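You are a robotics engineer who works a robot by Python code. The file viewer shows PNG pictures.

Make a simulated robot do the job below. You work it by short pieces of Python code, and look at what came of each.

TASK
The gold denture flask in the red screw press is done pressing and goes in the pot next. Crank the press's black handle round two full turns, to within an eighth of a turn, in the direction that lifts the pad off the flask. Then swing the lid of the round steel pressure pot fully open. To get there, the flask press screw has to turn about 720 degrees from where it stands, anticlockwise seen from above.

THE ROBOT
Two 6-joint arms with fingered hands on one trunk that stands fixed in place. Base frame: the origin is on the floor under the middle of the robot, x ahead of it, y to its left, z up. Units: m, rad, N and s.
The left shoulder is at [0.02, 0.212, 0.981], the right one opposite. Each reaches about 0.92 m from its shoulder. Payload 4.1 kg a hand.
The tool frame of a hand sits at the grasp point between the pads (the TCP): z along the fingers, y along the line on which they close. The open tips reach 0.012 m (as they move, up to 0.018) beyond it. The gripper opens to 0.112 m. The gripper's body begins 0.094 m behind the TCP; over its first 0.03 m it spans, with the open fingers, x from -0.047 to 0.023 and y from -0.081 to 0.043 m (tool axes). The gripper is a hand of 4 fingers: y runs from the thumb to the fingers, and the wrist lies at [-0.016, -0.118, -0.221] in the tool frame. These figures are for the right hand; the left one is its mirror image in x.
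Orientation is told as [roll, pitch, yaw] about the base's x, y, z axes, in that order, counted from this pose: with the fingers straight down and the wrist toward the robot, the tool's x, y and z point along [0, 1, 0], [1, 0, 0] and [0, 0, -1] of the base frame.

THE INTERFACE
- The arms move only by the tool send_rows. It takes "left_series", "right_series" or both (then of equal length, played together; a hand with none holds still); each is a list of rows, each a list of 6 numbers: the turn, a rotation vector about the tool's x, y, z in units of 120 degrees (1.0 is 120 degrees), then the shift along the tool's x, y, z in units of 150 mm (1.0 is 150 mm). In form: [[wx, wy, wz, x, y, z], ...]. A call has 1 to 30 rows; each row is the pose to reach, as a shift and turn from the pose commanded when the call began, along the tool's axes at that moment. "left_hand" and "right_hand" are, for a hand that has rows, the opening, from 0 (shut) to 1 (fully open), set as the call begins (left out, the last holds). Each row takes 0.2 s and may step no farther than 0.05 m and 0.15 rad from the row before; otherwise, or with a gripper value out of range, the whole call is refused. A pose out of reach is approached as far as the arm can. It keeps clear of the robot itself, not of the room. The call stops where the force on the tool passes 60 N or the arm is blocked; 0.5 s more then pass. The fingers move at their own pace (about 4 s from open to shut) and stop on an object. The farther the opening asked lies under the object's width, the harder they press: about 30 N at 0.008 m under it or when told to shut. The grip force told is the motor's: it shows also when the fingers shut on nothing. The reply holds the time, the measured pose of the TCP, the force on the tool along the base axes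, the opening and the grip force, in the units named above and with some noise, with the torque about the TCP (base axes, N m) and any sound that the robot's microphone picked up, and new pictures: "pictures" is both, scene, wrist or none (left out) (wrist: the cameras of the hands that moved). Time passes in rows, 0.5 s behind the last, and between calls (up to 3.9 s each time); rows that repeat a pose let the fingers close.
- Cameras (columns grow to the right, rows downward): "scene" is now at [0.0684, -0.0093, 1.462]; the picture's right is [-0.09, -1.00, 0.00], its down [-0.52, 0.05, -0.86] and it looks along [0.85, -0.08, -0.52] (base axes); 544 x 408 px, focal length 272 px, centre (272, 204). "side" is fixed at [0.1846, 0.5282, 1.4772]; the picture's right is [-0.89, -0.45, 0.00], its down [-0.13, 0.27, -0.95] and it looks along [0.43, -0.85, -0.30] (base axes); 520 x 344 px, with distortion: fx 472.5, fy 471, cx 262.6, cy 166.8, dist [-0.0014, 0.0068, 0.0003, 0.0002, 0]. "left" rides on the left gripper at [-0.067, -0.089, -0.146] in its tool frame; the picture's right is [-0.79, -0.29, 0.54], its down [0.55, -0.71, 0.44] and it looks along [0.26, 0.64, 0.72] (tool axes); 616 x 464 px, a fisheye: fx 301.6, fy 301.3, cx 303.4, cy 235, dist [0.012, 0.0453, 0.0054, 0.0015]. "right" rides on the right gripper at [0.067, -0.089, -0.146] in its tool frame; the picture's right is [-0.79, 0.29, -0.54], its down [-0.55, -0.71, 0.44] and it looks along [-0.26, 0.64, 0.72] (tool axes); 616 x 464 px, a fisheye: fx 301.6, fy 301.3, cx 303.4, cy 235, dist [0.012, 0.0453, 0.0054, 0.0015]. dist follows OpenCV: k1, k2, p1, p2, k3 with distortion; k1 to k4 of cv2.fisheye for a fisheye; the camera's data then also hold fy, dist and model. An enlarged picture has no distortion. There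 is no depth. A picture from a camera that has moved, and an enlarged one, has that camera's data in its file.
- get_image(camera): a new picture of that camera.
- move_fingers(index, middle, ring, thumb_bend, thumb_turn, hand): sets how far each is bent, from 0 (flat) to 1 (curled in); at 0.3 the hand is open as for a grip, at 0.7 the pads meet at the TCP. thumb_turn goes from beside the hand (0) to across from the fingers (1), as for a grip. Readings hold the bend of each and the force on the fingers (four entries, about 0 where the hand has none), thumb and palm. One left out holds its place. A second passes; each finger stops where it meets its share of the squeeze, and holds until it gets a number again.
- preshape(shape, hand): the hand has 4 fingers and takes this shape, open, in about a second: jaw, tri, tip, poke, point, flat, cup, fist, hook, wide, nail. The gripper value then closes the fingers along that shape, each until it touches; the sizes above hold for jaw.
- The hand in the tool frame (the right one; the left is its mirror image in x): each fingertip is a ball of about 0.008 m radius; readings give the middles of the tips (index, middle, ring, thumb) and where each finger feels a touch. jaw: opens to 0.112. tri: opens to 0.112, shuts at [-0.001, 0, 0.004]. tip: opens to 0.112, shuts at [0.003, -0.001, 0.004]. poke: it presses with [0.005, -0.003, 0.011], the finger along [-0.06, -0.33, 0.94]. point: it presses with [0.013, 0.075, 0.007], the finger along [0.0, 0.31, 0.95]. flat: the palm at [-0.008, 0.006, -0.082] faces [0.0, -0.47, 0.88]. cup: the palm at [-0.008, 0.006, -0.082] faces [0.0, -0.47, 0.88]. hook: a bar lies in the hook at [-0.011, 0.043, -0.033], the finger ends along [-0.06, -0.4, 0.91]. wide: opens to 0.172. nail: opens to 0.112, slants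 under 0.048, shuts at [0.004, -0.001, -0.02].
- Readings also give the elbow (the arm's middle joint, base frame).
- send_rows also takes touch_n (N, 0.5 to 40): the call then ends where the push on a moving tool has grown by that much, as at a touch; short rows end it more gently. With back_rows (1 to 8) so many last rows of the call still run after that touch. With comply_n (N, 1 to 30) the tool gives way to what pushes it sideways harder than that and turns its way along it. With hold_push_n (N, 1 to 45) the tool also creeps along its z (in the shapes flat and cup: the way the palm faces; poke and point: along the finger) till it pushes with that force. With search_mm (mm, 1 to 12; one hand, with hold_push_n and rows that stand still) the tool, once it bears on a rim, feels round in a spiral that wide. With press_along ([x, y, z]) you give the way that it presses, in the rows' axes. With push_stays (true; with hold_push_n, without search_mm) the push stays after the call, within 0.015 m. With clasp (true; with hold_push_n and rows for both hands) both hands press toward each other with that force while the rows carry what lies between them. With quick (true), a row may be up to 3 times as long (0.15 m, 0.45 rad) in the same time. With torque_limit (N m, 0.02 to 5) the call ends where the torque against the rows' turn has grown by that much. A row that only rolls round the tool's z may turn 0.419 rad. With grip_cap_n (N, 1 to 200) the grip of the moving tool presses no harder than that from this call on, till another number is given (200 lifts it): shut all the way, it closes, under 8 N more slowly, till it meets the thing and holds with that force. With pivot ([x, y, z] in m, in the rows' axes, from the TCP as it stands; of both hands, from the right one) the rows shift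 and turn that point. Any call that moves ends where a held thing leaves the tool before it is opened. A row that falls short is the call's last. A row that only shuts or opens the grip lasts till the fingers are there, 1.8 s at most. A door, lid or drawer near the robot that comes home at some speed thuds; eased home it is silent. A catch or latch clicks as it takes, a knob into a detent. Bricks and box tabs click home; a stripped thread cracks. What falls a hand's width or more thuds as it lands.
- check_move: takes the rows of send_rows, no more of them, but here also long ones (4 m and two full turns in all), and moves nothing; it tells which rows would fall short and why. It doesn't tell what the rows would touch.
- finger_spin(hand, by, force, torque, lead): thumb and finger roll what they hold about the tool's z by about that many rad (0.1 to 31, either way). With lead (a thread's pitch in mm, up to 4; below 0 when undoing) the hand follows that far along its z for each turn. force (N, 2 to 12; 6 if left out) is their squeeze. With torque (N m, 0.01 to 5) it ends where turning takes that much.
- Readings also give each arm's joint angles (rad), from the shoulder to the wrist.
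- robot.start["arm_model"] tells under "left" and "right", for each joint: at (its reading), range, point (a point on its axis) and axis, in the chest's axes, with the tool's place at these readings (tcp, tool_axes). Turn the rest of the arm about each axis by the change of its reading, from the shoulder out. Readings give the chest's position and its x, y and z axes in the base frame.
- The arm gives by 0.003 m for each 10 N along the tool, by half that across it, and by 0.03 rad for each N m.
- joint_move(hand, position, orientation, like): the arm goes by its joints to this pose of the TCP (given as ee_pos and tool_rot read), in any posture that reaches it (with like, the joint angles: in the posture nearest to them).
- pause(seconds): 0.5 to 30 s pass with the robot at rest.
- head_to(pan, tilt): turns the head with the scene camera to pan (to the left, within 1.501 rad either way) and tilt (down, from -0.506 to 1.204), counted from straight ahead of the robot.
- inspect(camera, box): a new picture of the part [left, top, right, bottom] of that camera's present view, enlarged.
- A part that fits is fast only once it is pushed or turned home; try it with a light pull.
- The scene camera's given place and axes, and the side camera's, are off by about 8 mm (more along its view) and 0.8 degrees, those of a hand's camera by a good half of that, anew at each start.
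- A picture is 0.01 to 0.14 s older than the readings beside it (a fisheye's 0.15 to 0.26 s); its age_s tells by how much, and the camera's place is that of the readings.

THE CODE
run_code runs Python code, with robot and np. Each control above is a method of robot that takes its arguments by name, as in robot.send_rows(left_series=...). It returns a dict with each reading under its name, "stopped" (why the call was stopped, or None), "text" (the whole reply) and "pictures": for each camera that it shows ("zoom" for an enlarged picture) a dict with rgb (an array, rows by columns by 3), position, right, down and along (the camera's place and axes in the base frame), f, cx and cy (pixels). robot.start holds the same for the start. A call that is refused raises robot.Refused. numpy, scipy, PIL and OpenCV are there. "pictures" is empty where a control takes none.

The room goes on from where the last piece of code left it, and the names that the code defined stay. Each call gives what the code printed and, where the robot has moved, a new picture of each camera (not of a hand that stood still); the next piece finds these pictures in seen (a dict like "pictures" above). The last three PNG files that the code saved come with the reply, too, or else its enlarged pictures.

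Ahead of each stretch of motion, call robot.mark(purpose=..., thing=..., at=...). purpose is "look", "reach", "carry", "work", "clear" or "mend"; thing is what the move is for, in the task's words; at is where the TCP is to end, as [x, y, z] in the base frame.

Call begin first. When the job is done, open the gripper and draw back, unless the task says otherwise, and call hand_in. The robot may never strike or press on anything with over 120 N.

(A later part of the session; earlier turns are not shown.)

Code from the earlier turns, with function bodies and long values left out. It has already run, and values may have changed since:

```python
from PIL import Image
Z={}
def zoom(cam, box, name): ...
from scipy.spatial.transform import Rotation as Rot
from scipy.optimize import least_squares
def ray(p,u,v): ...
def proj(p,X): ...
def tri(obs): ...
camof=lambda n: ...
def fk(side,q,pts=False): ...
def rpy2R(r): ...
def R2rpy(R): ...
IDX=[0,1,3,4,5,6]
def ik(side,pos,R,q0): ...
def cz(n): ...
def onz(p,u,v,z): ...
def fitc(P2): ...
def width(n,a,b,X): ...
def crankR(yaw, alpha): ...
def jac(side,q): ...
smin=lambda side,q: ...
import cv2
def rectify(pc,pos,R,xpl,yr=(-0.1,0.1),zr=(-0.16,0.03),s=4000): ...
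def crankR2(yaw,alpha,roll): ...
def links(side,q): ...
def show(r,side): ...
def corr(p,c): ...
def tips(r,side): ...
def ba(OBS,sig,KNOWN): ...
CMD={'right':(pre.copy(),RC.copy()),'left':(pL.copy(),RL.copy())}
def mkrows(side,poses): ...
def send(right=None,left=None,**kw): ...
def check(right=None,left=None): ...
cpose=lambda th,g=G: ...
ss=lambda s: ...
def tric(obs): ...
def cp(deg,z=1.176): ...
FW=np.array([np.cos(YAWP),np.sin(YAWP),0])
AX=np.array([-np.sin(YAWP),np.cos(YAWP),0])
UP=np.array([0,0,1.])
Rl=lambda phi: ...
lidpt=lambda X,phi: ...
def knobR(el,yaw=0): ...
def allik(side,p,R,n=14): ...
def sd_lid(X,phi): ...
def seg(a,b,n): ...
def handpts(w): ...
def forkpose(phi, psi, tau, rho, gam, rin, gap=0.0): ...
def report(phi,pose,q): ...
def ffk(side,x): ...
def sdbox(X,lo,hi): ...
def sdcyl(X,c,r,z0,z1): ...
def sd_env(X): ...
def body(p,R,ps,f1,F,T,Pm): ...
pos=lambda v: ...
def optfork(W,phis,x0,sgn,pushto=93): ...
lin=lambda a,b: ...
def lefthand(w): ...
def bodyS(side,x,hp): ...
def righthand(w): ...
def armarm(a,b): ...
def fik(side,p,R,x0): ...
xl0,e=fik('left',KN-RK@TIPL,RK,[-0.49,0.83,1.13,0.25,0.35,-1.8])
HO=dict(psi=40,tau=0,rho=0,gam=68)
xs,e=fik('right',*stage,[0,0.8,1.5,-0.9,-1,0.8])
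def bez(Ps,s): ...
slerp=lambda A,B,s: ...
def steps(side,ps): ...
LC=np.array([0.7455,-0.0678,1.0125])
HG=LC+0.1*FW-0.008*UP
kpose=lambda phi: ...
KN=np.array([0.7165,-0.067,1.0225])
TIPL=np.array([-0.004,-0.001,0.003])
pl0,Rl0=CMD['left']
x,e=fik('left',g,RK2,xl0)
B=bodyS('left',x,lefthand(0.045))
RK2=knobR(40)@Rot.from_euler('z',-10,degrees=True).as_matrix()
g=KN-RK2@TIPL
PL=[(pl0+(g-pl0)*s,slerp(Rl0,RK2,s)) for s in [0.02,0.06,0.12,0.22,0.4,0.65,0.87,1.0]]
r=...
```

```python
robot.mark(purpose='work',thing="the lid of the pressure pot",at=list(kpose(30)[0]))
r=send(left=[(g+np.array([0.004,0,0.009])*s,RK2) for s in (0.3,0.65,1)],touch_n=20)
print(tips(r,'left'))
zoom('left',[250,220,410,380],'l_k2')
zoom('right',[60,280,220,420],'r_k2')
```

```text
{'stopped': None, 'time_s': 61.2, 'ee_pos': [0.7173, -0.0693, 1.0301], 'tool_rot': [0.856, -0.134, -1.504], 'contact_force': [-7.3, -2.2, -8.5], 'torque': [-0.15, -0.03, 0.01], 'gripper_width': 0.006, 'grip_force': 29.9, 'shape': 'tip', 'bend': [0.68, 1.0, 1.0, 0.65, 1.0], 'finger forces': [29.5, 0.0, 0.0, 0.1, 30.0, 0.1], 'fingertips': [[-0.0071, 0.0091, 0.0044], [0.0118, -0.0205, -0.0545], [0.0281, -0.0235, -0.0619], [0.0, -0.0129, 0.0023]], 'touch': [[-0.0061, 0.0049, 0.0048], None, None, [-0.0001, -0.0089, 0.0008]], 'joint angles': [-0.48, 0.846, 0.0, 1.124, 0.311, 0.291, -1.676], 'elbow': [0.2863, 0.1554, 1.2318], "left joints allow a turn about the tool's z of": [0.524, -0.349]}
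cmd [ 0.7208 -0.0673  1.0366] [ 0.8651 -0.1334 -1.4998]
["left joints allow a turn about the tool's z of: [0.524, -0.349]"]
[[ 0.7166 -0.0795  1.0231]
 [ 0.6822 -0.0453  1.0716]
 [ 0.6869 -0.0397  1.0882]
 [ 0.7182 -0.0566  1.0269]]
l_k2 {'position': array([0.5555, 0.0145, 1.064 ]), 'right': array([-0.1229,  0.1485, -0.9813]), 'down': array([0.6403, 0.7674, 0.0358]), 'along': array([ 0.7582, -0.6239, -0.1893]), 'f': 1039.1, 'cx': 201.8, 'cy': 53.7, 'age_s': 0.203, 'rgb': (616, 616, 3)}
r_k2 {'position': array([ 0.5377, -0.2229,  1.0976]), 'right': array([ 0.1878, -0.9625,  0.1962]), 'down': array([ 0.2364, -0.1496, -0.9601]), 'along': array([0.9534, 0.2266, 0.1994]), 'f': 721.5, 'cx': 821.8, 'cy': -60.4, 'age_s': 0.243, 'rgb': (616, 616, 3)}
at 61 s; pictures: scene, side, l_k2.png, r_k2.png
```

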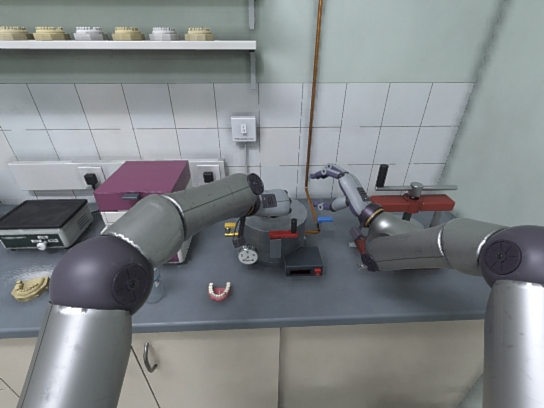

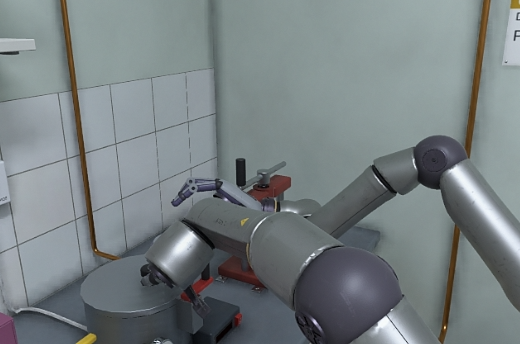

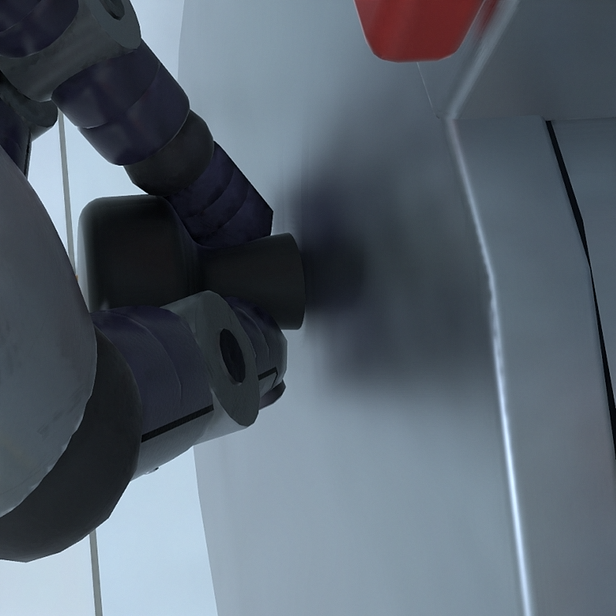

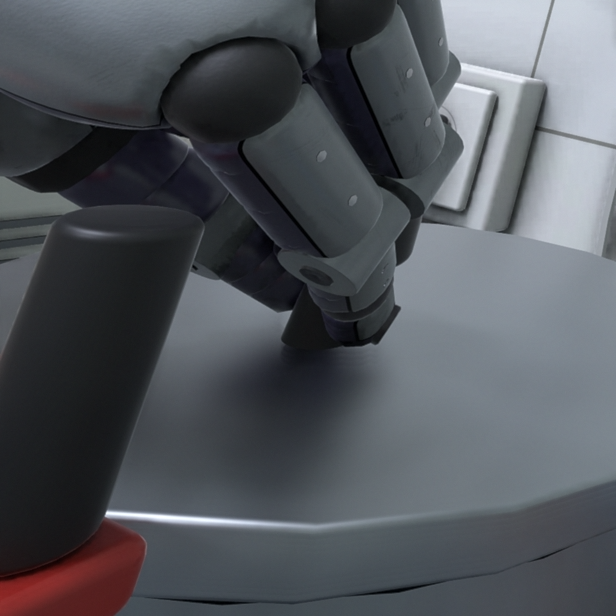

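```python
p_,_=CMD['left']
r=send(left=[(p_+np.array([-0.001,0,0.008])*s,RK2) for s in (0.33,0.66,1)],touch_n=12)
print(tips(r,'left'))
zoom('left',[250,220,410,380],'l_k2')
zoom('right',[60,280,220,420],'r_k2')
```

```text
{'stopped': None, 'time_s': 62.2, 'ee_pos': [0.7181, -0.0687, 1.0382], 'tool_rot': [0.856, -0.134, -1.502], 'contact_force': [-5.2, -0.8, -9.6], 'torque': [-0.23, 0.03, 0.02], 'gripper_width': 0.006, 'grip_force': 30.1, 'shape': 'tip', 'bend': [0.68, 1.0, 1.0, 0.65, 1.0], 'finger forces': [28.3, 0.0, 0.0, 0.0, 32.0, 0.0], 'fingertips': [[-0.0071, 0.0091, 0.0044], [0.0117, -0.0195, -0.0548], [0.0281, -0.0235, -0.0619], [-0.0011, -0.0136, 0.0019]], 'touch': [[-0.0056, 0.005, 0.0058], None, None, [0.0005, -0.0091, 0.0009]], 'joint angles': [-0.485, 0.845, 0.0, 1.105, 0.274, 0.311, -1.634], 'elbow': [0.2872, 0.1548, 1.2357], "left joints allow a turn about the tool's z of": [0.524, -2.618]}
cmd [ 0.7198 -0.0673  1.0446] [ 0.8651 -0.1334 -1.4998]
["left joints allow a turn about the tool's z of: [0.524, -2.618]"]
[[ 0.7175 -0.0789  1.0312]
 [ 0.6827 -0.0458  1.0799]
 [ 0.6877 -0.0392  1.0963]
 [ 0.7179 -0.0555  1.0343]]
l_k2 {'position': array([0.5579, 0.0152, 1.0747]), 'right': array([-0.125 ,  0.1478, -0.9811]), 'down': array([0.6391, 0.7684, 0.0343]), 'along': array([ 0.7589, -0.6228, -0.1905]), 'f': 1039.1, 'cx': 201.8, 'cy': 53.7, 'age_s': 0.19, 'rgb': (616, 616, 3)}
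r_k2 {'position': array([ 0.5378, -0.2229,  1.0975]), 'right': array([ 0.1878, -0.9625,  0.1962]), 'down': array([ 0.2363, -0.1496, -0.9601]), 'along': array([0.9534, 0.2266, 0.1993]), 'f': 721.5, 'cx': 821.8, 'cy': -60.4, 'age_s': 0.23, 'rgb': (616, 616, 3)}
at 62 s; pictures: scene, left, side, l_k2.png, r_k2.png
```

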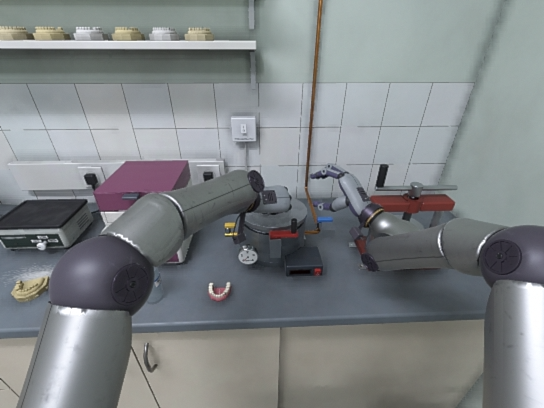

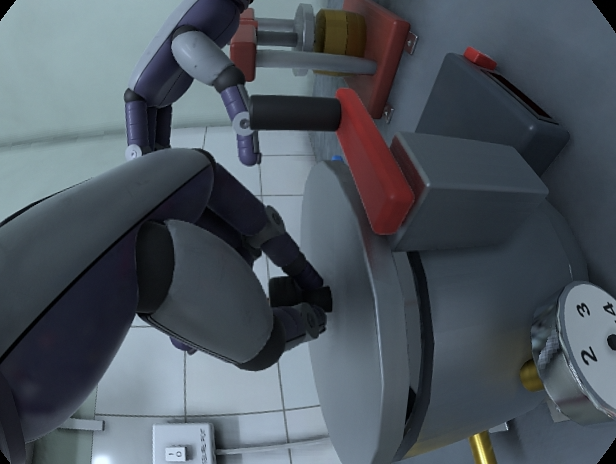

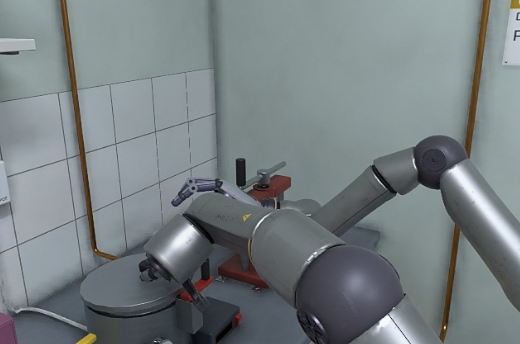

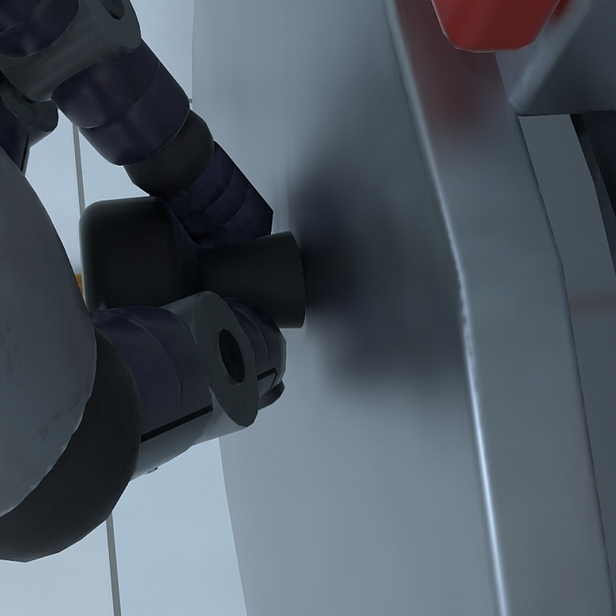

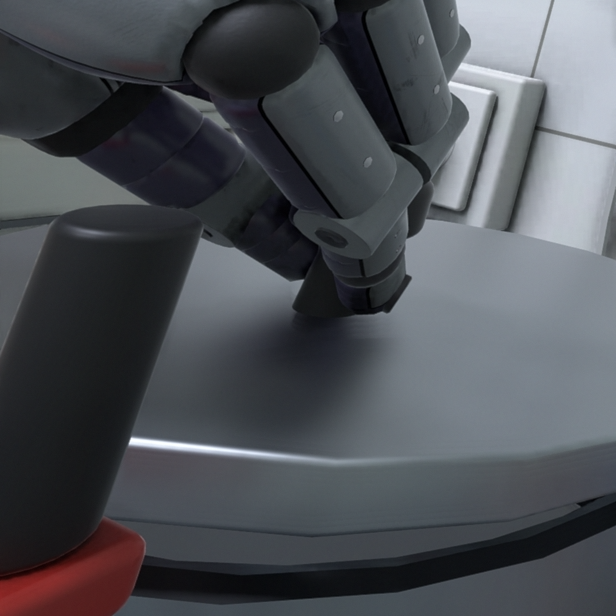

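```python
def kcmd(phi):
    p,R=kpose(phi+3.0);return p+np.array([-0.001,0,0]),R
r=send(left=[kcmd(a) for a in [6,8.5,11,13.5,16,18.5,20]])
print(tips(r,'left'))
zoom('left',[250,220,410,380],'l_k2')
zoom('right',[20,200,300,460],'r_k3')
zoom('side',[70,215,220,330],'d_k3')
```

```text
{'stopped': None, 'time_s': 63.9, 'ee_pos': [0.7303, -0.0696, 1.0717], 'tool_rot': [0.851, -0.133, -1.498], 'contact_force': [-8.2, 1.2, -6.7], 'torque': [-0.09, 0.17, 0.05], 'gripper_width': 0.006, 'grip_force': 30.0, 'shape': 'tip', 'bend': [0.68, 1.0, 1.0, 0.65, 1.0], 'finger forces': [28.1, 0.0, 0.0, 0.1, 33.6, 0.0], 'fingertips': [[-0.0071, 0.0091, 0.0044], [0.0117, -0.0195, -0.0548], [0.0281, -0.0235, -0.0619], [-0.0003, -0.0139, 0.0021]], 'touch': [[-0.0073, 0.005, 0.0043], None, None, [-0.0009, -0.0084, 0.0031]], 'joint angles': [-0.497, 0.873, 0.0, 0.955, 0.173, 0.431, -1.52], 'elbow': [0.2924, 0.1497, 1.228], "left joints allow a turn about the tool's z of": [0.349, -0.175]}
cmd [ 0.7331 -0.068   1.0766] [ 0.8651 -0.1334 -1.4998]
["left joints allow a turn about the tool's z of: [0.349, -0.175]"]
[[ 0.7297 -0.0798  1.0647]
 [ 0.6951 -0.0468  1.1136]
 [ 0.7001 -0.0402  1.13  ]
 [ 0.7307 -0.056   1.0683]]
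l_k2 {'position': array([0.5697, 0.0147, 1.1065]), 'right': array([-0.1284,  0.1483, -0.9805]), 'down': array([0.6383, 0.7691, 0.0327]), 'along': array([ 0.759 , -0.6218, -0.1934]), 'f': 1039.1, 'cx': 201.8, 'cy': 53.7, 'age_s': 0.206, 'rgb': (616, 616, 3)}
r_k3 {'position': array([ 0.5377, -0.2228,  1.0976]), 'right': array([ 0.1878, -0.9624,  0.1963]), 'down': array([ 0.2365, -0.1497, -0.96  ]), 'along': array([0.9534, 0.2267, 0.1994]), 'f': 405.3, 'cx': 620.4, 'cy': 93.1, 'age_s': 0.246, 'rgb': (616, 616, 3)}
d_k3 {'position': array([0.1846, 0.5282, 1.4772]), 'right': array([-0.8934, -0.4493,  0.    ]), 'down': array([-0.1348,  0.268 , -0.9539]), 'along': array([ 0.4286, -0.8522, -0.3   ]), 'f': 1420.0, 'cx': 613.3, 'cy': -145.4, 'age_s': 0.049, 'rgb': (347, 520, 3)}
at 64 s; pictures: scene, left, side, l_k2.png, r_k3.png, d_k3.png
```

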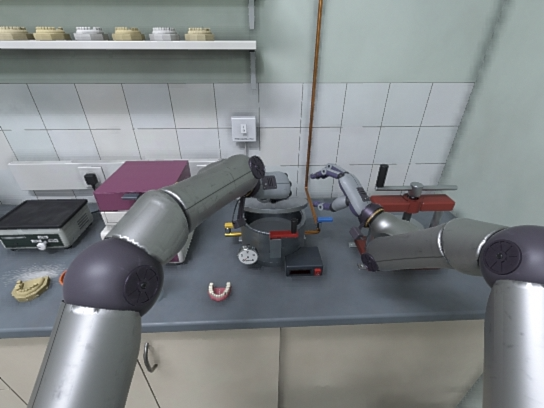

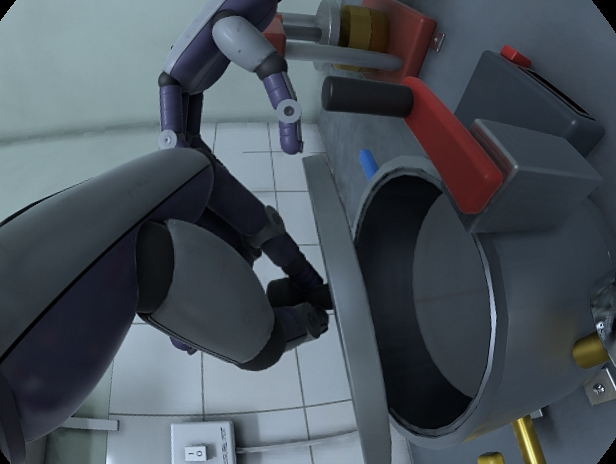

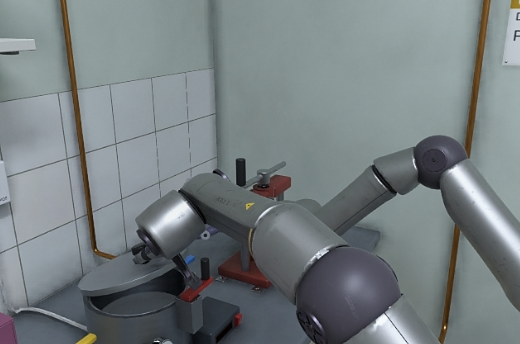

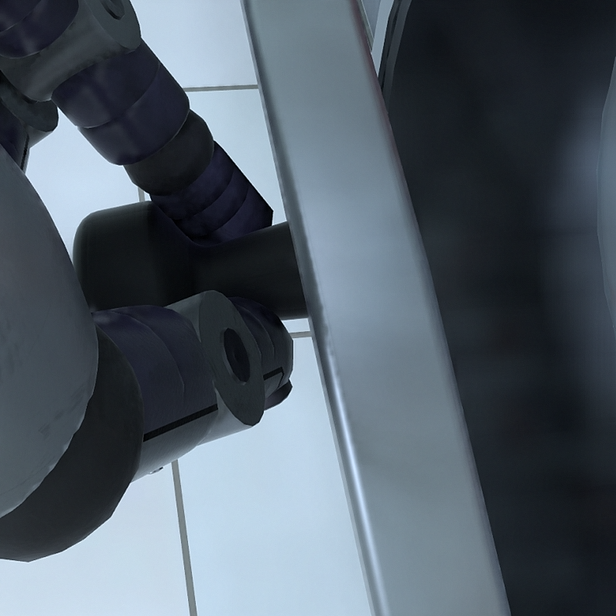

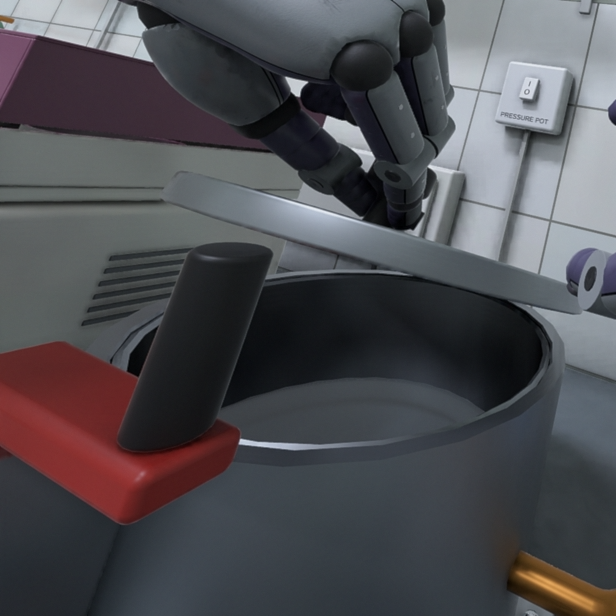

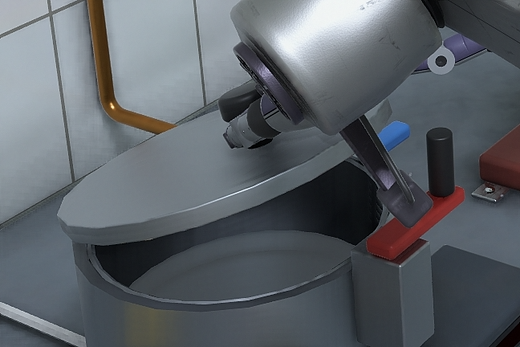

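```python
a=[onz(cz('s_lid'),*uv,1.0125) for uv in [(45,158),(58,120),(88,89),(140,64),(197,48),(262,43),(325,46),(385,61),(435,85),(470,115),(485,150),(483,190),(458,226),(50,196),(77,232),(128,261),(195,280)]]
b=[onz(cz('d_lid'),*uv,1.0125) for uv in [(36,172),(40,137),(68,100),(118,70),(182,47),(250,35),(315,37),(372,50),(412,77),(428,112),(51,203),(88,225),(146,236),(214,234),(285,221),(348,197)]]
print(fitc(a),fitc(b))
def projN(p,X):
    d=X-p['position'];w=d@p['along'];return np.c_[p['cx']+p['f']*(d@p['right'])/w,p['cy']+p['f']*(d@p['down'])/w]
tt=np.linspace(0,2*np.pi,1500)
def rim(phi,hg,h=0):
    X=LC+np.c_[0.1015*np.cos(tt),0.1015*np.sin(tt),np.full_like(tt,h)];return hg+(X-hg)@Rl(phi).T
def fitlid(data,phi0,wh=0.01):
    def f(x):
        hg=HG+FW*x[1]+UP*x[2];out=[x[1]/wh,x[2]/wh]
        for n,h,pts in data:
            U=projN(cz(n),rim(x[0],hg,h));out+=list(np.linalg.norm(U[None]-np.array(pts)[:,None],axis=2).min(1)/2)
        return np.array(out)
    s=least_squares(f,[phi0,0,0],x_scale=[1,.002,.002],diff_step=None);print(s.x,s.cost);return s.x
D20=[('d_k3',0,[(57,215),(64,198),(93,172),(140,143),(195,117),(69,227),(105,228),(160,218),(225,198),(290,170),(335,141)]),
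 ('r_k3',0,[(176,172),(250,188),(330,210),(420,237),(500,262),(567,285)]),('r_k3',-0.011,[(164,200),(250,228),(350,256),(450,287),(530,307),(578,313)])]
x=fitlid(D20,20)
def overlay(n,phi,hg=None):
    im=np.array(Z[n]['rgb']).astype(np.uint8).copy()
    for h,col in[(0,(255,0,0)),(-0.011,(0,255,0))]:
        for u in projN(cz(n),rim(phi,HG if hg is None else hg,h))[::15]:
            if np.abs(u).max()<5000:cv2.circle(im,(int(u[0]),int(u[1])),1,col,-1)
    Image.fromarray(im).save('o_'+n+'.png')
for n in['d_k3','r_k3']:overlay(n,x[0],HG+FW*x[1]+UP*x[2])
print(kpose(x[0])[0])
```

```text
(array([ 0.7465, -0.0691,  0.1025]), np.float64(0.0010640115046148119)) (array([ 0.7464, -0.0671,  0.1011]), np.float64(0.0022053756870372143))
[16.5337  0.0067 -0.0062] 46.275575375034265
[ 0.7273 -0.0677  1.0635]
at 64 s; pictures: o_d_k3.png, o_r_k3.png
```

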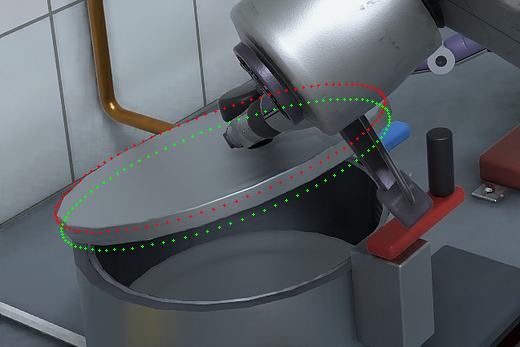

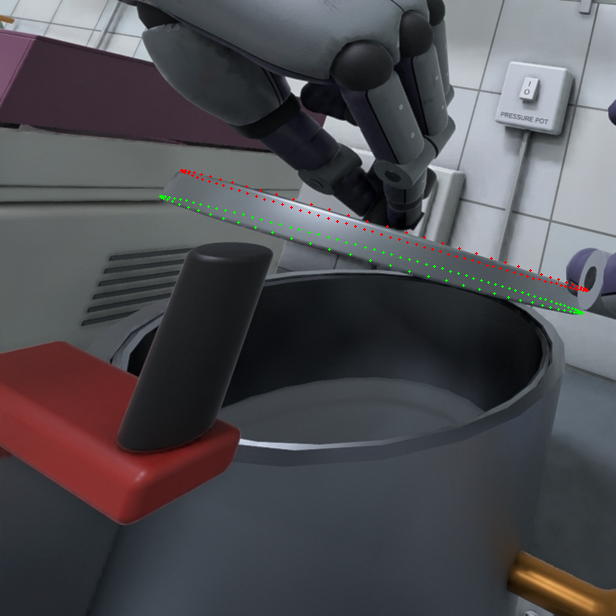

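```python
LC=np.array([0.7464,-0.068,1.0125]);HG=LC+0.1*FW-0.008*UP
def fitlid(data,phi0,wh=0.01):
    def f(x):
        hg=HG+FW*x[1]+UP*x[2];out=[x[1]/wh,x[2]/wh]
        for n,h,pts,*near in data:
            X=rim(x[0],hg,h);cam=cz(n)
            if near:
                d=np.linalg.norm(X-cam['position'],axis=1);X=X[d<np.median(d)]
            U=projN(cam,X);out+=list(np.linalg.norm(U[None]-np.array(pts)[:,None],axis=2).min(1)/2)
        return np.array(out)
    s=least_squares(f,[phi0,0,0],x_scale=[1,.002,.002]);print(s.x,s.cost);return s.x
D=[D20[0],D20[1]+(1,),D20[2]+(1,)]
fitlid(D[:1],19.5);x=fitlid(D,19.5)
for n in['d_k3','r_k3']:overlay(n,x[0],HG+FW*x[1]+UP*x[2])
print(kpose(x[0])[0])
```

```text
[18.2091  0.004  -0.0007] 2.1286066007701603
[16.6239  0.0051 -0.0028] 45.796894020450694
[ 0.7274 -0.0677  1.064 ]
at 64 s; pictures: o_d_k3.png, o_r_k3.png
```

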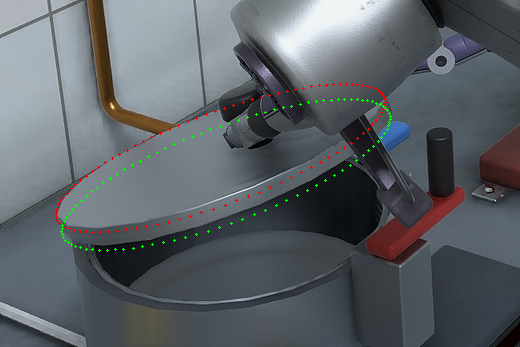

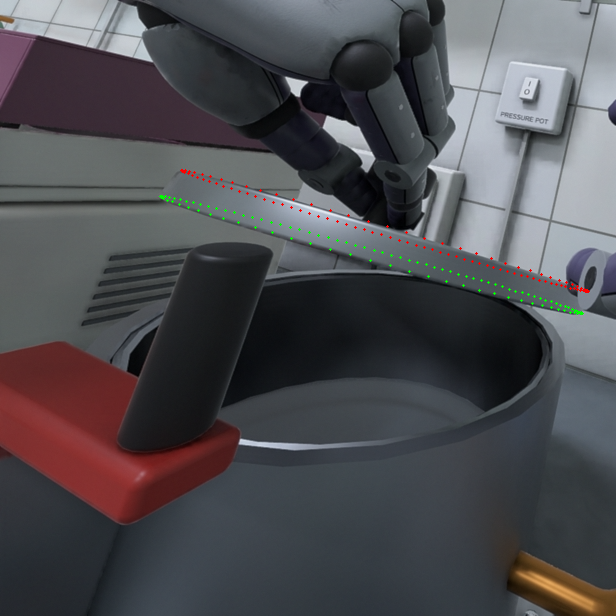

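```python
HG=HG+0.004*FW-0.0007*UP;TH_L=0.011
p_,_=CMD['left'];PHI=18.2
tipw=p_+RK2@TIPL+np.array([-0.001,0,0.0003])
PL=[(lidpt(tipw,a-PHI)-RK2@TIPL,RK2) for a in [20,22.5,25,27.5,30]]
ins=forkpose(30,rin=0.07,gap=0.006,**HO)
xl,e=fik('left',*PL[-1],xl0);xr,e2=fik('right',*ins,xs);A=bodyS('left',xl,lefthand(0.045));B=bodyS('right',xr,righthand(0.06))
print(e,e2,ffk('left',xl)[2],armarm(A,B),(sd_env(B[0])-B[1]).min(),(sd_lid(B[0],30)[0]-B[1]).min(),np.sort(sd_lid(A[0],31)[0]-A[1])[:8])
r=send(left=PL)
m=tips(r,'left')[[0,3]].mean(0);d=m-HG;d0=np.array([0.7302,-0.068,1.0665])-HG
PHI=18.2+np.degrees(np.arctan2(d[2],-d@FW)-np.arctan2(d0[2],-d0@FW));print(PHI)
if not r['stopped'] and r['left_finger forces'][0]>15 and PHI>27:
    ins=forkpose(PHI,rin=0.07,gap=0.006,**HO);pr0,Rr0=CMD['right']
    robot.mark(purpose='reach',thing="the lid of the pressure pot",at=list(ins[0]))
    r=send(right=[(pr0+(ins[0]-pr0)*s,slerp(Rr0,ins[1],s)) for s in ss(np.linspace(0,1,8)[1:])]);show(r,'left')
zoom('side',[70,205,220,330],'d_k3')
```

```text
2.2383737231682287e-11 1.1767247499788128e-12 -0.04822283582141718 0.015148251026173185 0.04279499101766666 0.005000030360751605 [0.0065 0.0069 0.0073 0.0079 0.0081 0.0081 0.0089 0.0094]
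{'stopped': None, 'time_s': 65.5, 'ee_pos': [0.7464, -0.0704, 1.0966], 'tool_rot': [0.854, -0.133, -1.501], 'contact_force': [-9.2, -0.2, -4.9], 'torque': [-0.06, 0.15, 0.07], 'gripper_width': 0.0056, 'grip_force': 29.6, 'shape': 'tip', 'bend': [0.69, 1.0, 1.0, 0.65, 1.0], 'finger forces': [28.2, 0.0, 0.0, 0.1, 32.4, 0.0], 'fingertips': [[-0.0071, 0.0091, 0.0044], [0.0117, -0.0195, -0.0548], [0.0281, -0.0235, -0.0619], [-0.0005, -0.0137, 0.0031]], 'touch': [[-0.0054, 0.0049, 0.0039], None, None, [-0.0012, -0.0102, 0.0031]], 'joint angles': [-0.499, 0.941, 0.0, 0.74, 0.131, 0.574, -1.471], 'elbow': [0.3026, 0.1293, 1.2134], "left joints allow a turn about the tool's z of": [0.175, -0.175]}
cmd [ 0.7485 -0.0687  1.0997] [ 0.8651 -0.1334 -1.4998]
["left joints allow a turn about the tool's z of: [0.175, -0.175]"]
30.7011572719044
{'stopped': None, 'time_s': 67.2, 'ee_pos': [0.7435, -0.1368, 1.0911], 'tool_rot': [0.71, -1.039, -0.048], 'contact_force': [0.4, 0.9, -0.2], 'torque': [0.0, 0.04, 0.0], 'gripper_width': 0.0591, 'grip_force': 0.1, 'shape': 'jaw', 'bend': [0.49, 0.49, 0.49, 0.49, 1.0], 'finger forces': [0.1, 0.0, 0.1, 0.0, 0.0, 0.1], 'fingertips': [[0.0091, 0.0371, 0.0041], [-0.0115, 0.0372, 0.0043], [-0.0322, 0.0389, 0.0], [-0.0002, -0.0383, 0.0034]], 'joint angles': [-0.024, 0.716, 0.0, 1.658, -0.661, -0.96, 0.48], 'elbow': [0.2928, -0.2914, 1.2254], "right joints allow a turn about the tool's z of": [0.873, -1.396]}
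cmd [ 0.7454 -0.1342  1.0897] [ 0.6981 -1.035  -0.0419]
["right joints allow a turn about the tool's z of: [0.873, -1.396]"]
{'stopped': None, 'time_s': 67.2, 'ee_pos': [0.7465, -0.0704, 1.0966], 'tool_rot': [0.854, -0.133, -1.501], 'contact_force': [-9.5, 1.4, -5.6], 'torque': [-0.15, 0.14, 0.1], 'gripper_width': 0.0061, 'grip_force': 29.7, 'shape': 'tip', 'bend': [0.69, 1.0, 1.0, 0.65, 1.0], 'finger forces': [28.5, 0.0, 0.0, 0.0, 33.1, 0.1], 'fingertips': [[-0.0071, 0.0091, 0.0044], [0.0117, -0.0195, -0.0548], [0.0281, -0.0235, -0.0619], [-0.0005, -0.0137, 0.0031]], 'touch': [[-0.0061, 0.0042, 0.0036], None, None, [-0.0018, -0.0089, 0.0031]], 'joint angles': [-0.497, 0.941, 0.0, 0.74, 0.131, 0.572, -1.471], 'elbow': [0.303, 0.1322, 1.2091]}
d_k3 {'position': array([0.1846, 0.5282, 1.4772]), 'right': array([-0.8934, -0.4493,  0.    ]), 'down': array([-0.1348,  0.268 , -0.9539]), 'along': array([ 0.4286, -0.8522, -0.3   ]), 'f': 1306.6, 'cx': 585.1, 'cy': -106.1, 'age_s': 0.027, 'rgb': (347, 520, 3)}
at 67 s; pictures: scene, right, left, side, d_k3.png
```

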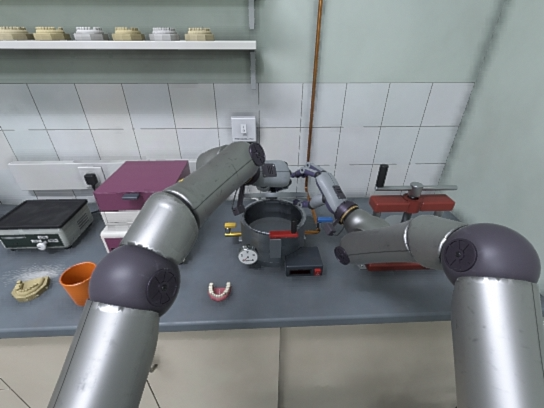

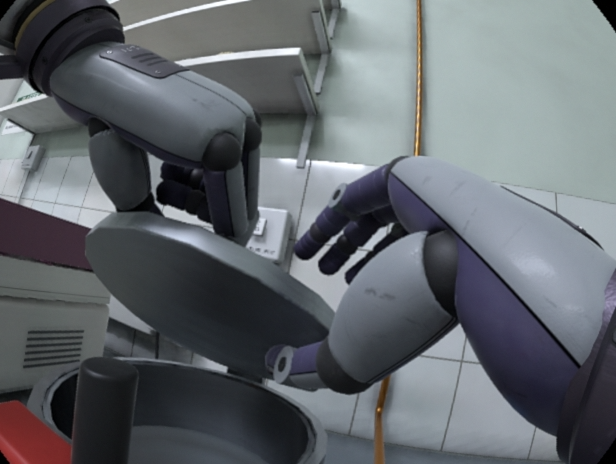

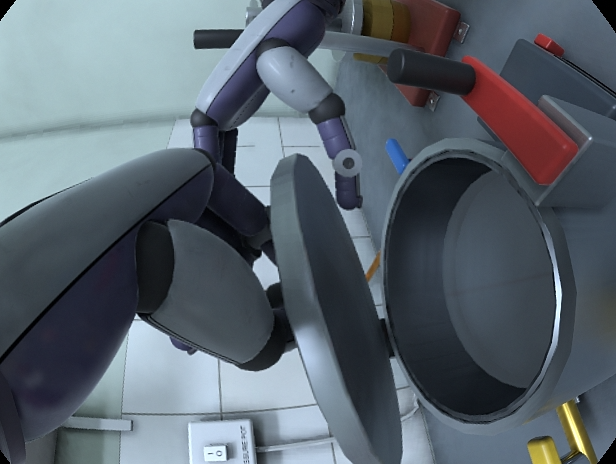

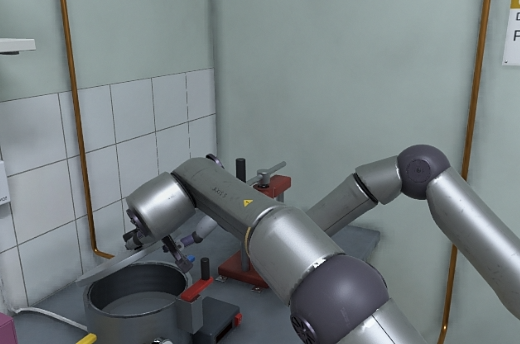

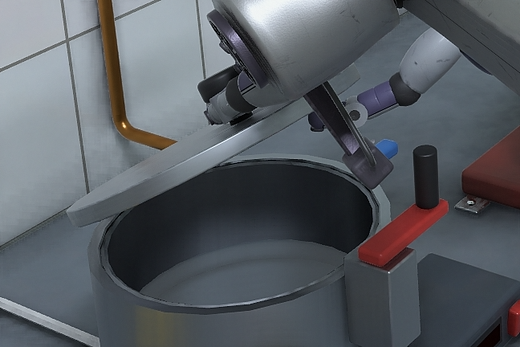

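```python
nrm=Rl(PHI)@UP;pr0,Rr0=CMD['right']
robot.mark(purpose='work',thing="the lid of the pressure pot",at=list(pr0+0.012*nrm))
r=send(right=[(pr0+nrm*d+AX*0.003,Rr0) for d in [0.004,0.007,0.010,0.012,0.014]],touch_n=6);show(r,'left')
print(sd_lid(tips(r,'right'),PHI)[1])
m=tips(r,'left')[[0,3]].mean(0);d=m-HG
print(18.2+np.degrees(np.arctan2(d[2],-d@FW)-np.arctan2(d0[2],-d0@FW)))
```

```text
{'stopped': None, 'time_s': 68.7, 'ee_pos': [0.7529, -0.1346, 1.1035], 'tool_rot': [0.707, -1.04, -0.046], 'contact_force': [-2.8, 0.6, -2.3], 'torque': [-0.04, 0.03, 0.01], 'gripper_width': 0.0627, 'grip_force': 0.1, 'shape': 'jaw', 'bend': [0.49, 0.49, 0.49, 0.47, 1.0], 'finger forces': [0.1, 0.0, 0.0, 0.0, 3.6, 0.0], 'fingertips': [[0.0091, 0.0371, 0.0041], [-0.0115, 0.0372, 0.0043], [-0.0322, 0.0389, 0.0], [-0.0003, -0.0424, 0.0026]], 'touch': [None, None, None, [0.0005, -0.0365, 0.0028]], 'joint angles': [-0.035, 0.719, 0.0, 1.611, -0.668, -0.918, 0.506], 'elbow': [0.2922, -0.2928, 1.2234], "right joints allow a turn about the tool's z of": [0.873, -1.222]}
cmd [ 0.7527 -0.1315  1.1018] [ 0.6981 -1.035  -0.0419]
["right joints allow a turn about the tool's z of: [0.873, -1.222]"]
{'stopped': None, 'time_s': 68.7, 'ee_pos': [0.7469, -0.071, 1.0975], 'tool_rot': [0.858, -0.137, -1.497], 'contact_force': [-5.7, -1.7, -2.5], 'torque': [-0.22, 0.13, 0.1], 'gripper_width': 0.0057, 'grip_force': 30.2, 'shape': 'tip', 'bend': [0.69, 1.0, 1.0, 0.65, 1.0], 'finger forces': [28.7, 0.1, 0.0, 0.0, 32.7, 0.0], 'fingertips': [[-0.0071, 0.0091, 0.0044], [0.0117, -0.0195, -0.0548], [0.0281, -0.0235, -0.0619], [-0.0002, -0.0138, 0.0028]], 'touch': [[-0.0061, 0.0052, 0.0036], None, None, [0.0004, -0.0092, 0.0031]], 'joint angles': [-0.497, 0.941, 0.0, 0.735, 0.133, 0.572, -1.471], 'elbow': [0.3049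, 0.1309, 1.2133]}
[[-0.0336 -0.0554  0.0658]
 [-0.0208 -0.0715  0.0659]
 [-0.0115 -0.0905  0.0676]
 [-0.0286 -0.0636 -0.0137]]
31.196094565284035
at 69 s; pictures: scene, right, side
```

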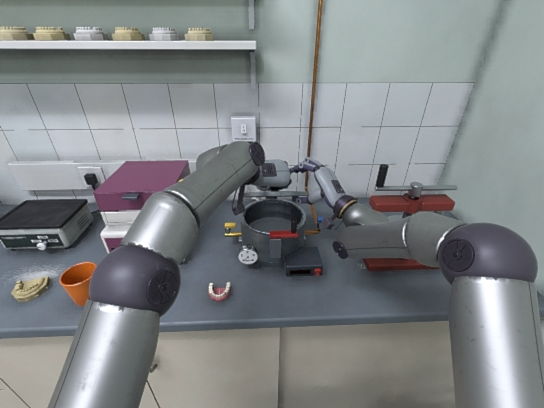

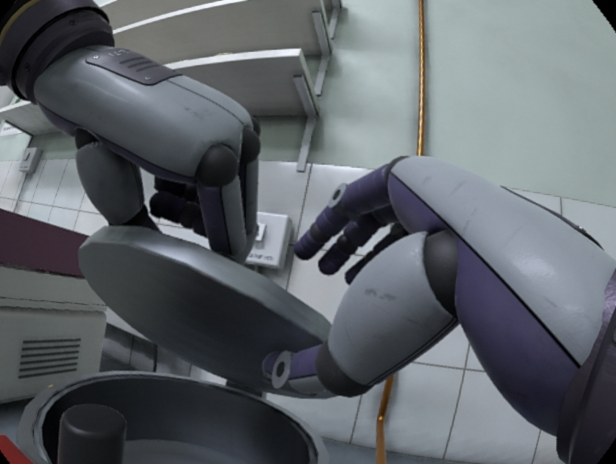

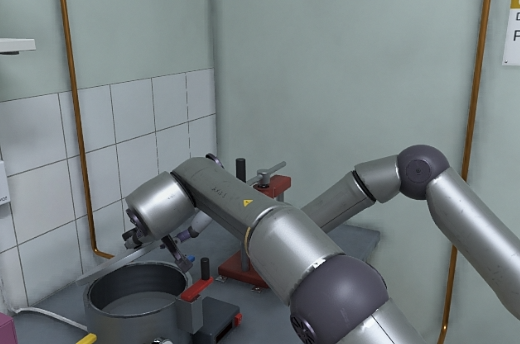

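```python
pl0,Rl0=CMD['left'];pm=np.array(r['left_ee_pos']);p1=(pl0+pm)/2
endL=np.array([0.60,0.075,1.225]);REND=knobR(42,-10)@Rot.from_euler('z',10,degrees=True).as_matrix()
PL=[(p1,Rl0),(p1-0.001*Rl0[:,2],Rl0),(p1-0.002*Rl0[:,2],Rl0),(p1-0.004*Rl0[:,2],Rl0)]
p2=PL[-1][0]
for s in ss(np.linspace(0,1,13)[1:]):
    PL.append((bez([p2,p2+np.array([-0.045,0,0.045]),endL+np.array([0.06,-0.09,-0.03]),endL],s),slerp(Rl0,REND,s*s)))
xr=np.array(r['right_joint angles'])[IDX];B=bodyS('right',xr,righthand(0.06));xl=np.array(r['left_joint angles'])[IDX]
for i,ps in enumerate(PL):
    xl,e=fik('left',*ps,xl);A=bodyS('left',xl,lefthand(min(0.045,0.006+0.005*i)))
    print(i,xl.round(2),'%.4f s%.3f arm%.3f lid%.3f'%(e,ffk('left',xl)[2],armarm(A,B),(sd_lid(A[0],31.2)[0]-A[1]).min()))
sw=min((sd_lid(A[0],a)[0]-A[1]).min() for a in range(25,120,5));print('sweep',sw)
c=check(left=PL)
if 'every row is in reach' in c['text'] and sw>0.03:
    robot.mark(purpose='clear',thing="the lid of the pressure pot",at=list(endL))
    r=send(left=PL,left_hand=0.045/0.112);show(r,'right')
    print(sd_lid(tips(r,'right'),PHI)[1])
```

```text
0 [-0.5   0.94  0.74  0.13  0.57 -1.48] 0.0000 s-0.049 arm0.019 lid0.002
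1 [-0.5   0.94  0.74  0.13  0.56 -1.48] 0.0000 s-0.049 arm0.020 lid0.002
2 [-0.5   0.93  0.75  0.13  0.56 -1.48] 0.0000 s-0.050 arm0.021 lid0.003
3 [-0.5   0.93  0.76  0.13  0.56 -1.47] 0.0000 s-0.050 arm0.022 lid0.004
4 [-0.5   0.92  0.77  0.12  0.55 -1.47] 0.0000 s-0.051 arm0.024 lid0.005
5 [-0.51  0.89  0.81  0.11  0.55 -1.46] 0.0000 s-0.053 arm0.030 lid0.008
6 [-0.52  0.85  0.86  0.11  0.55 -1.45] 0.0000 s-0.056 arm0.036 lid0.012
7 [-0.53  0.8   0.9   0.11  0.57 -1.47] 0.0000 s-0.058 arm0.044 lid0.017
8 [-0.53  0.74  0.93  0.12  0.62 -1.5 ] 0.0000 s-0.060 arm0.063 lid0.021
9 [-0.52  0.69  0.94  0.15  0.69 -1.56] 0.0000 s-0.061 arm0.089 lid0.034
10 [-0.51  0.63  0.93  0.18  0.8  -1.64] 0.0000 s-0.061 arm0.118 lid0.054
11 [-0.48  0.59  0.91  0.21  0.92 -1.72] 0.0000 s-0.060 arm0.140 lid0.079
12 [-0.46  0.56  0.87  0.23  1.04 -1.79] 0.0000 s-0.057 arm0.164 lid0.104
13 [-0.44  0.54  0.83  0.25  1.15 -1.86] 0.0000 s-0.055 arm0.186 lid0.126
14 [-0.42  0.53  0.8   0.26  1.23 -1.9 ] 0.0000 s-0.052 arm0.201 lid0.142
15 [-0.42  0.53  0.78  0.26  1.26 -1.92] 0.0000 s-0.052 arm0.207 lid0.148
sweep 0.1471735783172025
every row is in reach
left fingertips at the last pose, as now bent (base frame): [[0.596, 0.067, 1.216], [0.573, 0.098, 1.274], [0.579, 0.097, 1.292], [0.607, 0.086, 1.226]]
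{'stopped': None, 'time_s': 72.5, 'ee_pos': [0.5996, 0.0734, 1.2267], 'tool_rot': [0.83, 0.132, -1.899], 'contact_force': [0.5, -0.4, 0.4], 'torque': [0.01, 0.0, 0.01], 'gripper_width': 0.047, 'grip_force': 0.2, 'shape': 'tip', 'bend': [0.55, 0.91, 0.94, 0.52, 1.0], 'finger forces': [0.1, 0.0, 0.1, 0.0, 0.0, 0.0], 'fingertips': [[-0.009, 0.0294, 0.0041], [0.0118, -0.0149, -0.0349], [0.0269, -0.022, -0.045], [0.0007, -0.0313, 0.0035]], 'joint angles': [-0.422, 0.524, 0.0, 0.789, 0.251, 1.258, -1.904], 'elbow': [0.2163, 0.2324, 1.2946], "left joints allow a turn about the tool's z of": [0.175, -1.047]}
cmd [0.6   0.075 1.225] [ 0.8301  0.1294 -1.9047]
["left joints allow a turn about the tool's z of: [0.175, -1.047]"]
{'stopped': None, 'time_s': 72.5, 'ee_pos': [0.7514, -0.1331, 1.0999], 'tool_rot': [0.704, -1.034, -0.041], 'contact_force': [-5.8, 0.1, -5.0], 'torque': [-0.04, 0.08, 0.02], 'gripper_width': 0.0601, 'grip_force': 0.0, 'shape': 'jaw', 'bend': [0.49, 0.49, 0.49, 0.49, 1.0], 'finger forces': [0.1, 0.0, 0.1, 0.0, 7.8, 0.1], 'fingertips': [[0.0091, 0.0371, 0.0041], [-0.0115, 0.0372, 0.0043], [-0.0322, 0.0389, 0.0], [0.0001, -0.0386, 0.0033]], 'touch': [None, None, None, [-0.0001, -0.0329, 0.0033]], 'joint angles': [-0.035, 0.717, 0.0, 1.616, -0.67, -0.915, 0.506], 'elbow': [0.2904, -0.2923, 1.2246]}
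[[-0.0329 -0.0539  0.0619]
 [-0.02   -0.07    0.062 ]
 [-0.0107 -0.089   0.0637]
 [-0.028  -0.0615 -0.0138]]
at 72 s; pictures: scene, left, side
```

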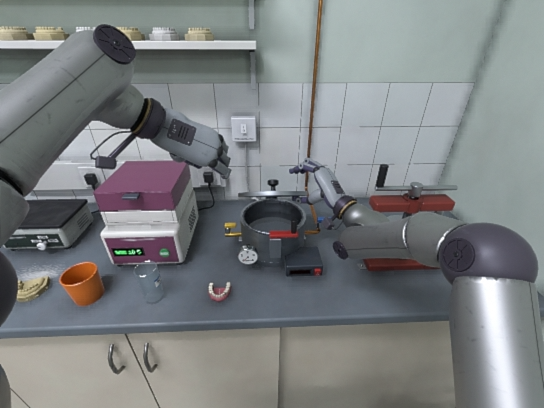

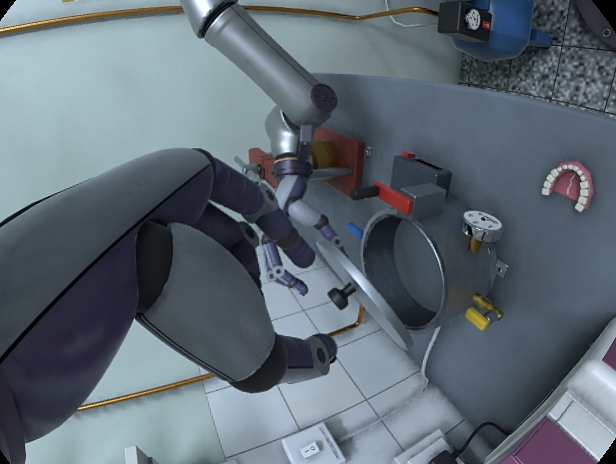

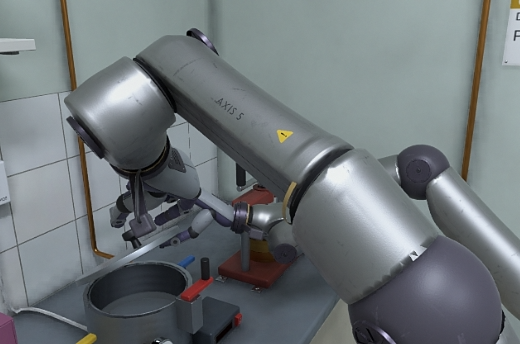

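```python
xr_now,e=fik('right',*CMD['right'],np.array(r['right_joint angles'])[IDX])
def optfork2(W,phis,x0,sgn,pushto=88):
    F,TF,T,Pm=handpts(W);Y0=np.array([-0.028,-0.0615])
    def geo(x,phi):
        p,R,s,ps,f1=ffk('right',x)
        sT,YT=sd_lid(p+T@R.T,phi);sF,YF=sd_lid(p+F@R.T,phi);sP,_=sd_lid(p+Pm@R.T,phi);_,Y=sd_lid(p+TF@R.T,phi)
        X,rad=body(p,R,ps,f1,F,T,Pm);kn=sdcyl(YF,(-0.03,0.001),0.016,0,0.035)
        return s,sT,YT,sF,YF,sP,Y,sd_env(X)-rad,kn,R
    def one(x,phi):
        s,sT,YT,sF,YF,sP,Y,env,kn,R=geo(x,phi);g=YT[0,2]+TH_L+0.005
        return np.r_[(g if phi<=pushto else pos(g+0.002))*2,0.05*(YT[0,:2]-Y0),pos(np.hypot(*YT[0,:2])-0.078),pos(0.006-sT[1:4]),pos(0.012-sT[4:]),pos((0.012 if phi<=pushto else 0.007)-sF),pos(0.025-sP),pos(0.018-kn),
            pos(0.007-Y[1,2]),pos(np.hypot(*Y[0,:2])-(0.085 if phi>75 else 0.2)),0 if phi<=pushto else (sF.min()-0.007),0.3*pos(sF.min()-0.014)*(phi>80),
            pos(0.015-env),pos(0.04-s*sgn)*0.5,pos(np.abs(x[5])-2.8),pos(0.5-x[2])*0.03]
    n=len(phis)
    def f(v):
        V=np.r_[[xr_now],v.reshape(n,6)];return np.r_[np.concatenate([one(V[i+1],phis[i]) for i in range(n)]),0.004*np.diff(V,axis=0).ravel(),0.012*np.diff(V,2,axis=0).ravel()]
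    m=len(one(x0[0],phis[0]));S=np.zeros((len(f(x0.ravel())),6*n))
    for i in range(n):S[i*m:(i+1)*m,6*i:6*i+6]=1
    S[n*m:n*m+6*n]=np.abs(np.kron(np.diff(np.eye(n+1),axis=0)[:,1:],np.eye(6)))>0;S[n*m+6*n:]=np.abs(np.kron(np.diff(np.eye(n+1),2,axis=0)[:,1:],np.eye(6)))>0
    s=least_squares(f,x0.ravel(),jac_sparsity=S,max_nfev=150);V=s.x.reshape(n,6);print('W',W,'cost',s.cost)
    for x,phi in zip(V,phis):
        sm,sT,YT,sF,YF,sP,Y,env,kn,R=geo(x,phi)
        print(phi,x.round(2),'s%.3f'%sm,'thumb',YT[0].round(3),'F%.3f@%d'%(sF.min()-.007,np.argmin(sF)),'idx',Y[0].round(3),'r',np.hypot(Y[:,0],Y[:,1]).round(3),'env%.3f@%d kn%.3f'%(env.min(),np.argmin(env),kn.min()),'n',(R.T@Rl(phi)@UP).round(2))
    return V
phis=[42,53,64,75,86,96,106,115]
x0=np.linspace(xr_now,[-0.05,1.13,0.76,-0.7,-0.46,1.6],len(phis)+1)[1:]
VV={W:optfork2(W,phis,x0,-1) for W in(0.06,0.045)}
```

```text
W 0.06 cost 1.4020282232922842e-05
42 [-0.04  0.74  1.53 -0.69 -0.88  0.53] s-0.082 thumb [-0.026 -0.061 -0.016] F0.050@0 idx [-0.046 -0.052  0.057] r [0.069 0.076 0.09 ] env0.038@66 kn0.045 n [-0.14  0.98  0.17]
53 [-0.05  0.77  1.43 -0.7  -0.85  0.56] s-0.078 thumb [-0.026 -0.061 -0.016] F0.044@0 idx [-0.061 -0.051  0.051] r [0.08  0.084 0.096] env0.025@66 kn0.048 n [-0.27  0.91  0.33]
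64 [-0.06  0.82  1.31 -0.71 -0.8   0.61] s-0.072 thumb [-0.025 -0.056 -0.016] F0.034@3 idx [-0.073 -0.048  0.042] r [0.088 0.09  0.1  ] env0.015@66 kn0.050 n [-0.37  0.8   0.47]
75 [-0.08  0.9   1.15 -0.71 -0.75  0.69] s-0.065 thumb [-0.022 -0.045 -0.016] F0.021@3 idx [-0.081 -0.04   0.033] r [0.09  0.091 0.098] env0.015@66 kn0.049 n [-0.44  0.68  0.59]
86 [-0.08  1.    0.99 -0.69 -0.67  0.81] s-0.056 thumb [-0.006 -0.044 -0.016] F0.009@4 idx [-0.07  -0.047  0.025] r [0.084 0.087 0.095] env0.017@66 kn0.046 n [-0.48  0.58  0.66]
96 [-0.09  1.06  0.88 -0.64 -0.58  1.03] s-0.048 thumb [-0.002 -0.037 -0.023] F0.000@3 idx [-0.067 -0.053  0.015] r [0.085 0.085 0.092] env0.025@66 kn0.049 n [-0.51  0.55  0.67]
106 [-0.08  1.11  0.81 -0.56 -0.47  1.28] s-0.043 thumb [ 0.011 -0.041 -0.027] F-0.000@3 idx [-0.046 -0.072  0.014] r [0.085 0.086 0.093] env0.023@67 kn0.058 n [-0.52  0.58  0.63]
115 [-0.09  1.14  0.77 -0.47 -0.39  1.54] s-0.039 thumb [ 0.016 -0.039 -0.034] F-0.000@3 idx [-0.031 -0.079  0.012] r [0.085 0.083 0.088] env0.015@67 kn0.064 n [-0.53  0.65  0.54]
W 0.045 cost 0.00012680341003946295
42 [-0.04  0.75  1.53 -0.67 -0.84  0.64] s-0.080 thumb [-0.02  -0.059 -0.016] F0.037@0 idx [-0.032 -0.055  0.044] r [0.064 0.073 0.089] env0.037@66 kn0.041 n [-0.03  0.99  0.13]
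53 [-0.05  0.78  1.42 -0.67 -0.79  0.78] s-0.074 thumb [-0.02  -0.058 -0.016] F0.035@0 idx [-0.04  -0.059  0.042] r [0.071 0.078 0.092] env0.023@66 kn0.045 n [-0.08  0.96  0.28]
64 [-0.06  0.83  1.3  -0.67 -0.73  0.92] s-0.069 thumb [-0.021 -0.051 -0.016] F0.031@0 idx [-0.05  -0.057  0.038] r [0.076 0.078 0.089] env0.015@66 kn0.045 n [-0.16  0.9   0.4 ]
75 [-0.08  0.91  1.15 -0.66 -0.68  1.03] s-0.063 thumb [-0.023 -0.041 -0.016] F0.024@4 idx [-0.059 -0.05   0.033] r [0.078 0.076 0.083] env0.015@66 kn0.043 n [-0.27  0.82  0.51]
86 [-0.07  1.01  1.   -0.66 -0.64  1.13] s-0.056 thumb [-0.013 -0.042 -0.016] F0.014@4 idx [-0.057 -0.056  0.025] r [0.079 0.079 0.085] env0.015@66 kn0.047 n [-0.39  0.72  0.58]
96 [-0.07  1.06  0.9  -0.64 -0.61  1.22] s-0.051 thumb [-0.009 -0.046 -0.023] F0.000@3 idx [-0.056 -0.064  0.012] r [0.085 0.084 0.09 ] env0.015@66 kn0.054 n [-0.49  0.62  0.61]
106 [-0.05  1.16  0.77 -0.59 -0.58  1.23] s-0.044 thumb [ 0.013 -0.056 -0.017] F-0.002@2 idx [-0.038 -0.078  0.01 ] r [0.087 0.09  0.099] env0.016@66 kn0.063 n [-0.59  0.5   0.64]
115 [-0.03  1.22  0.69 -0.62 -0.65  1.08] s-0.038 thumb [ 0.018 -0.064 -0.021] F-0.005@0 idx [-0.041 -0.08  -0.013] r [0.09  0.097 0.109] env0.010@66 kn0.067 n [-0.71  0.22  0.67]
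at 72 s; pictures: none, as the robot has not moved
```

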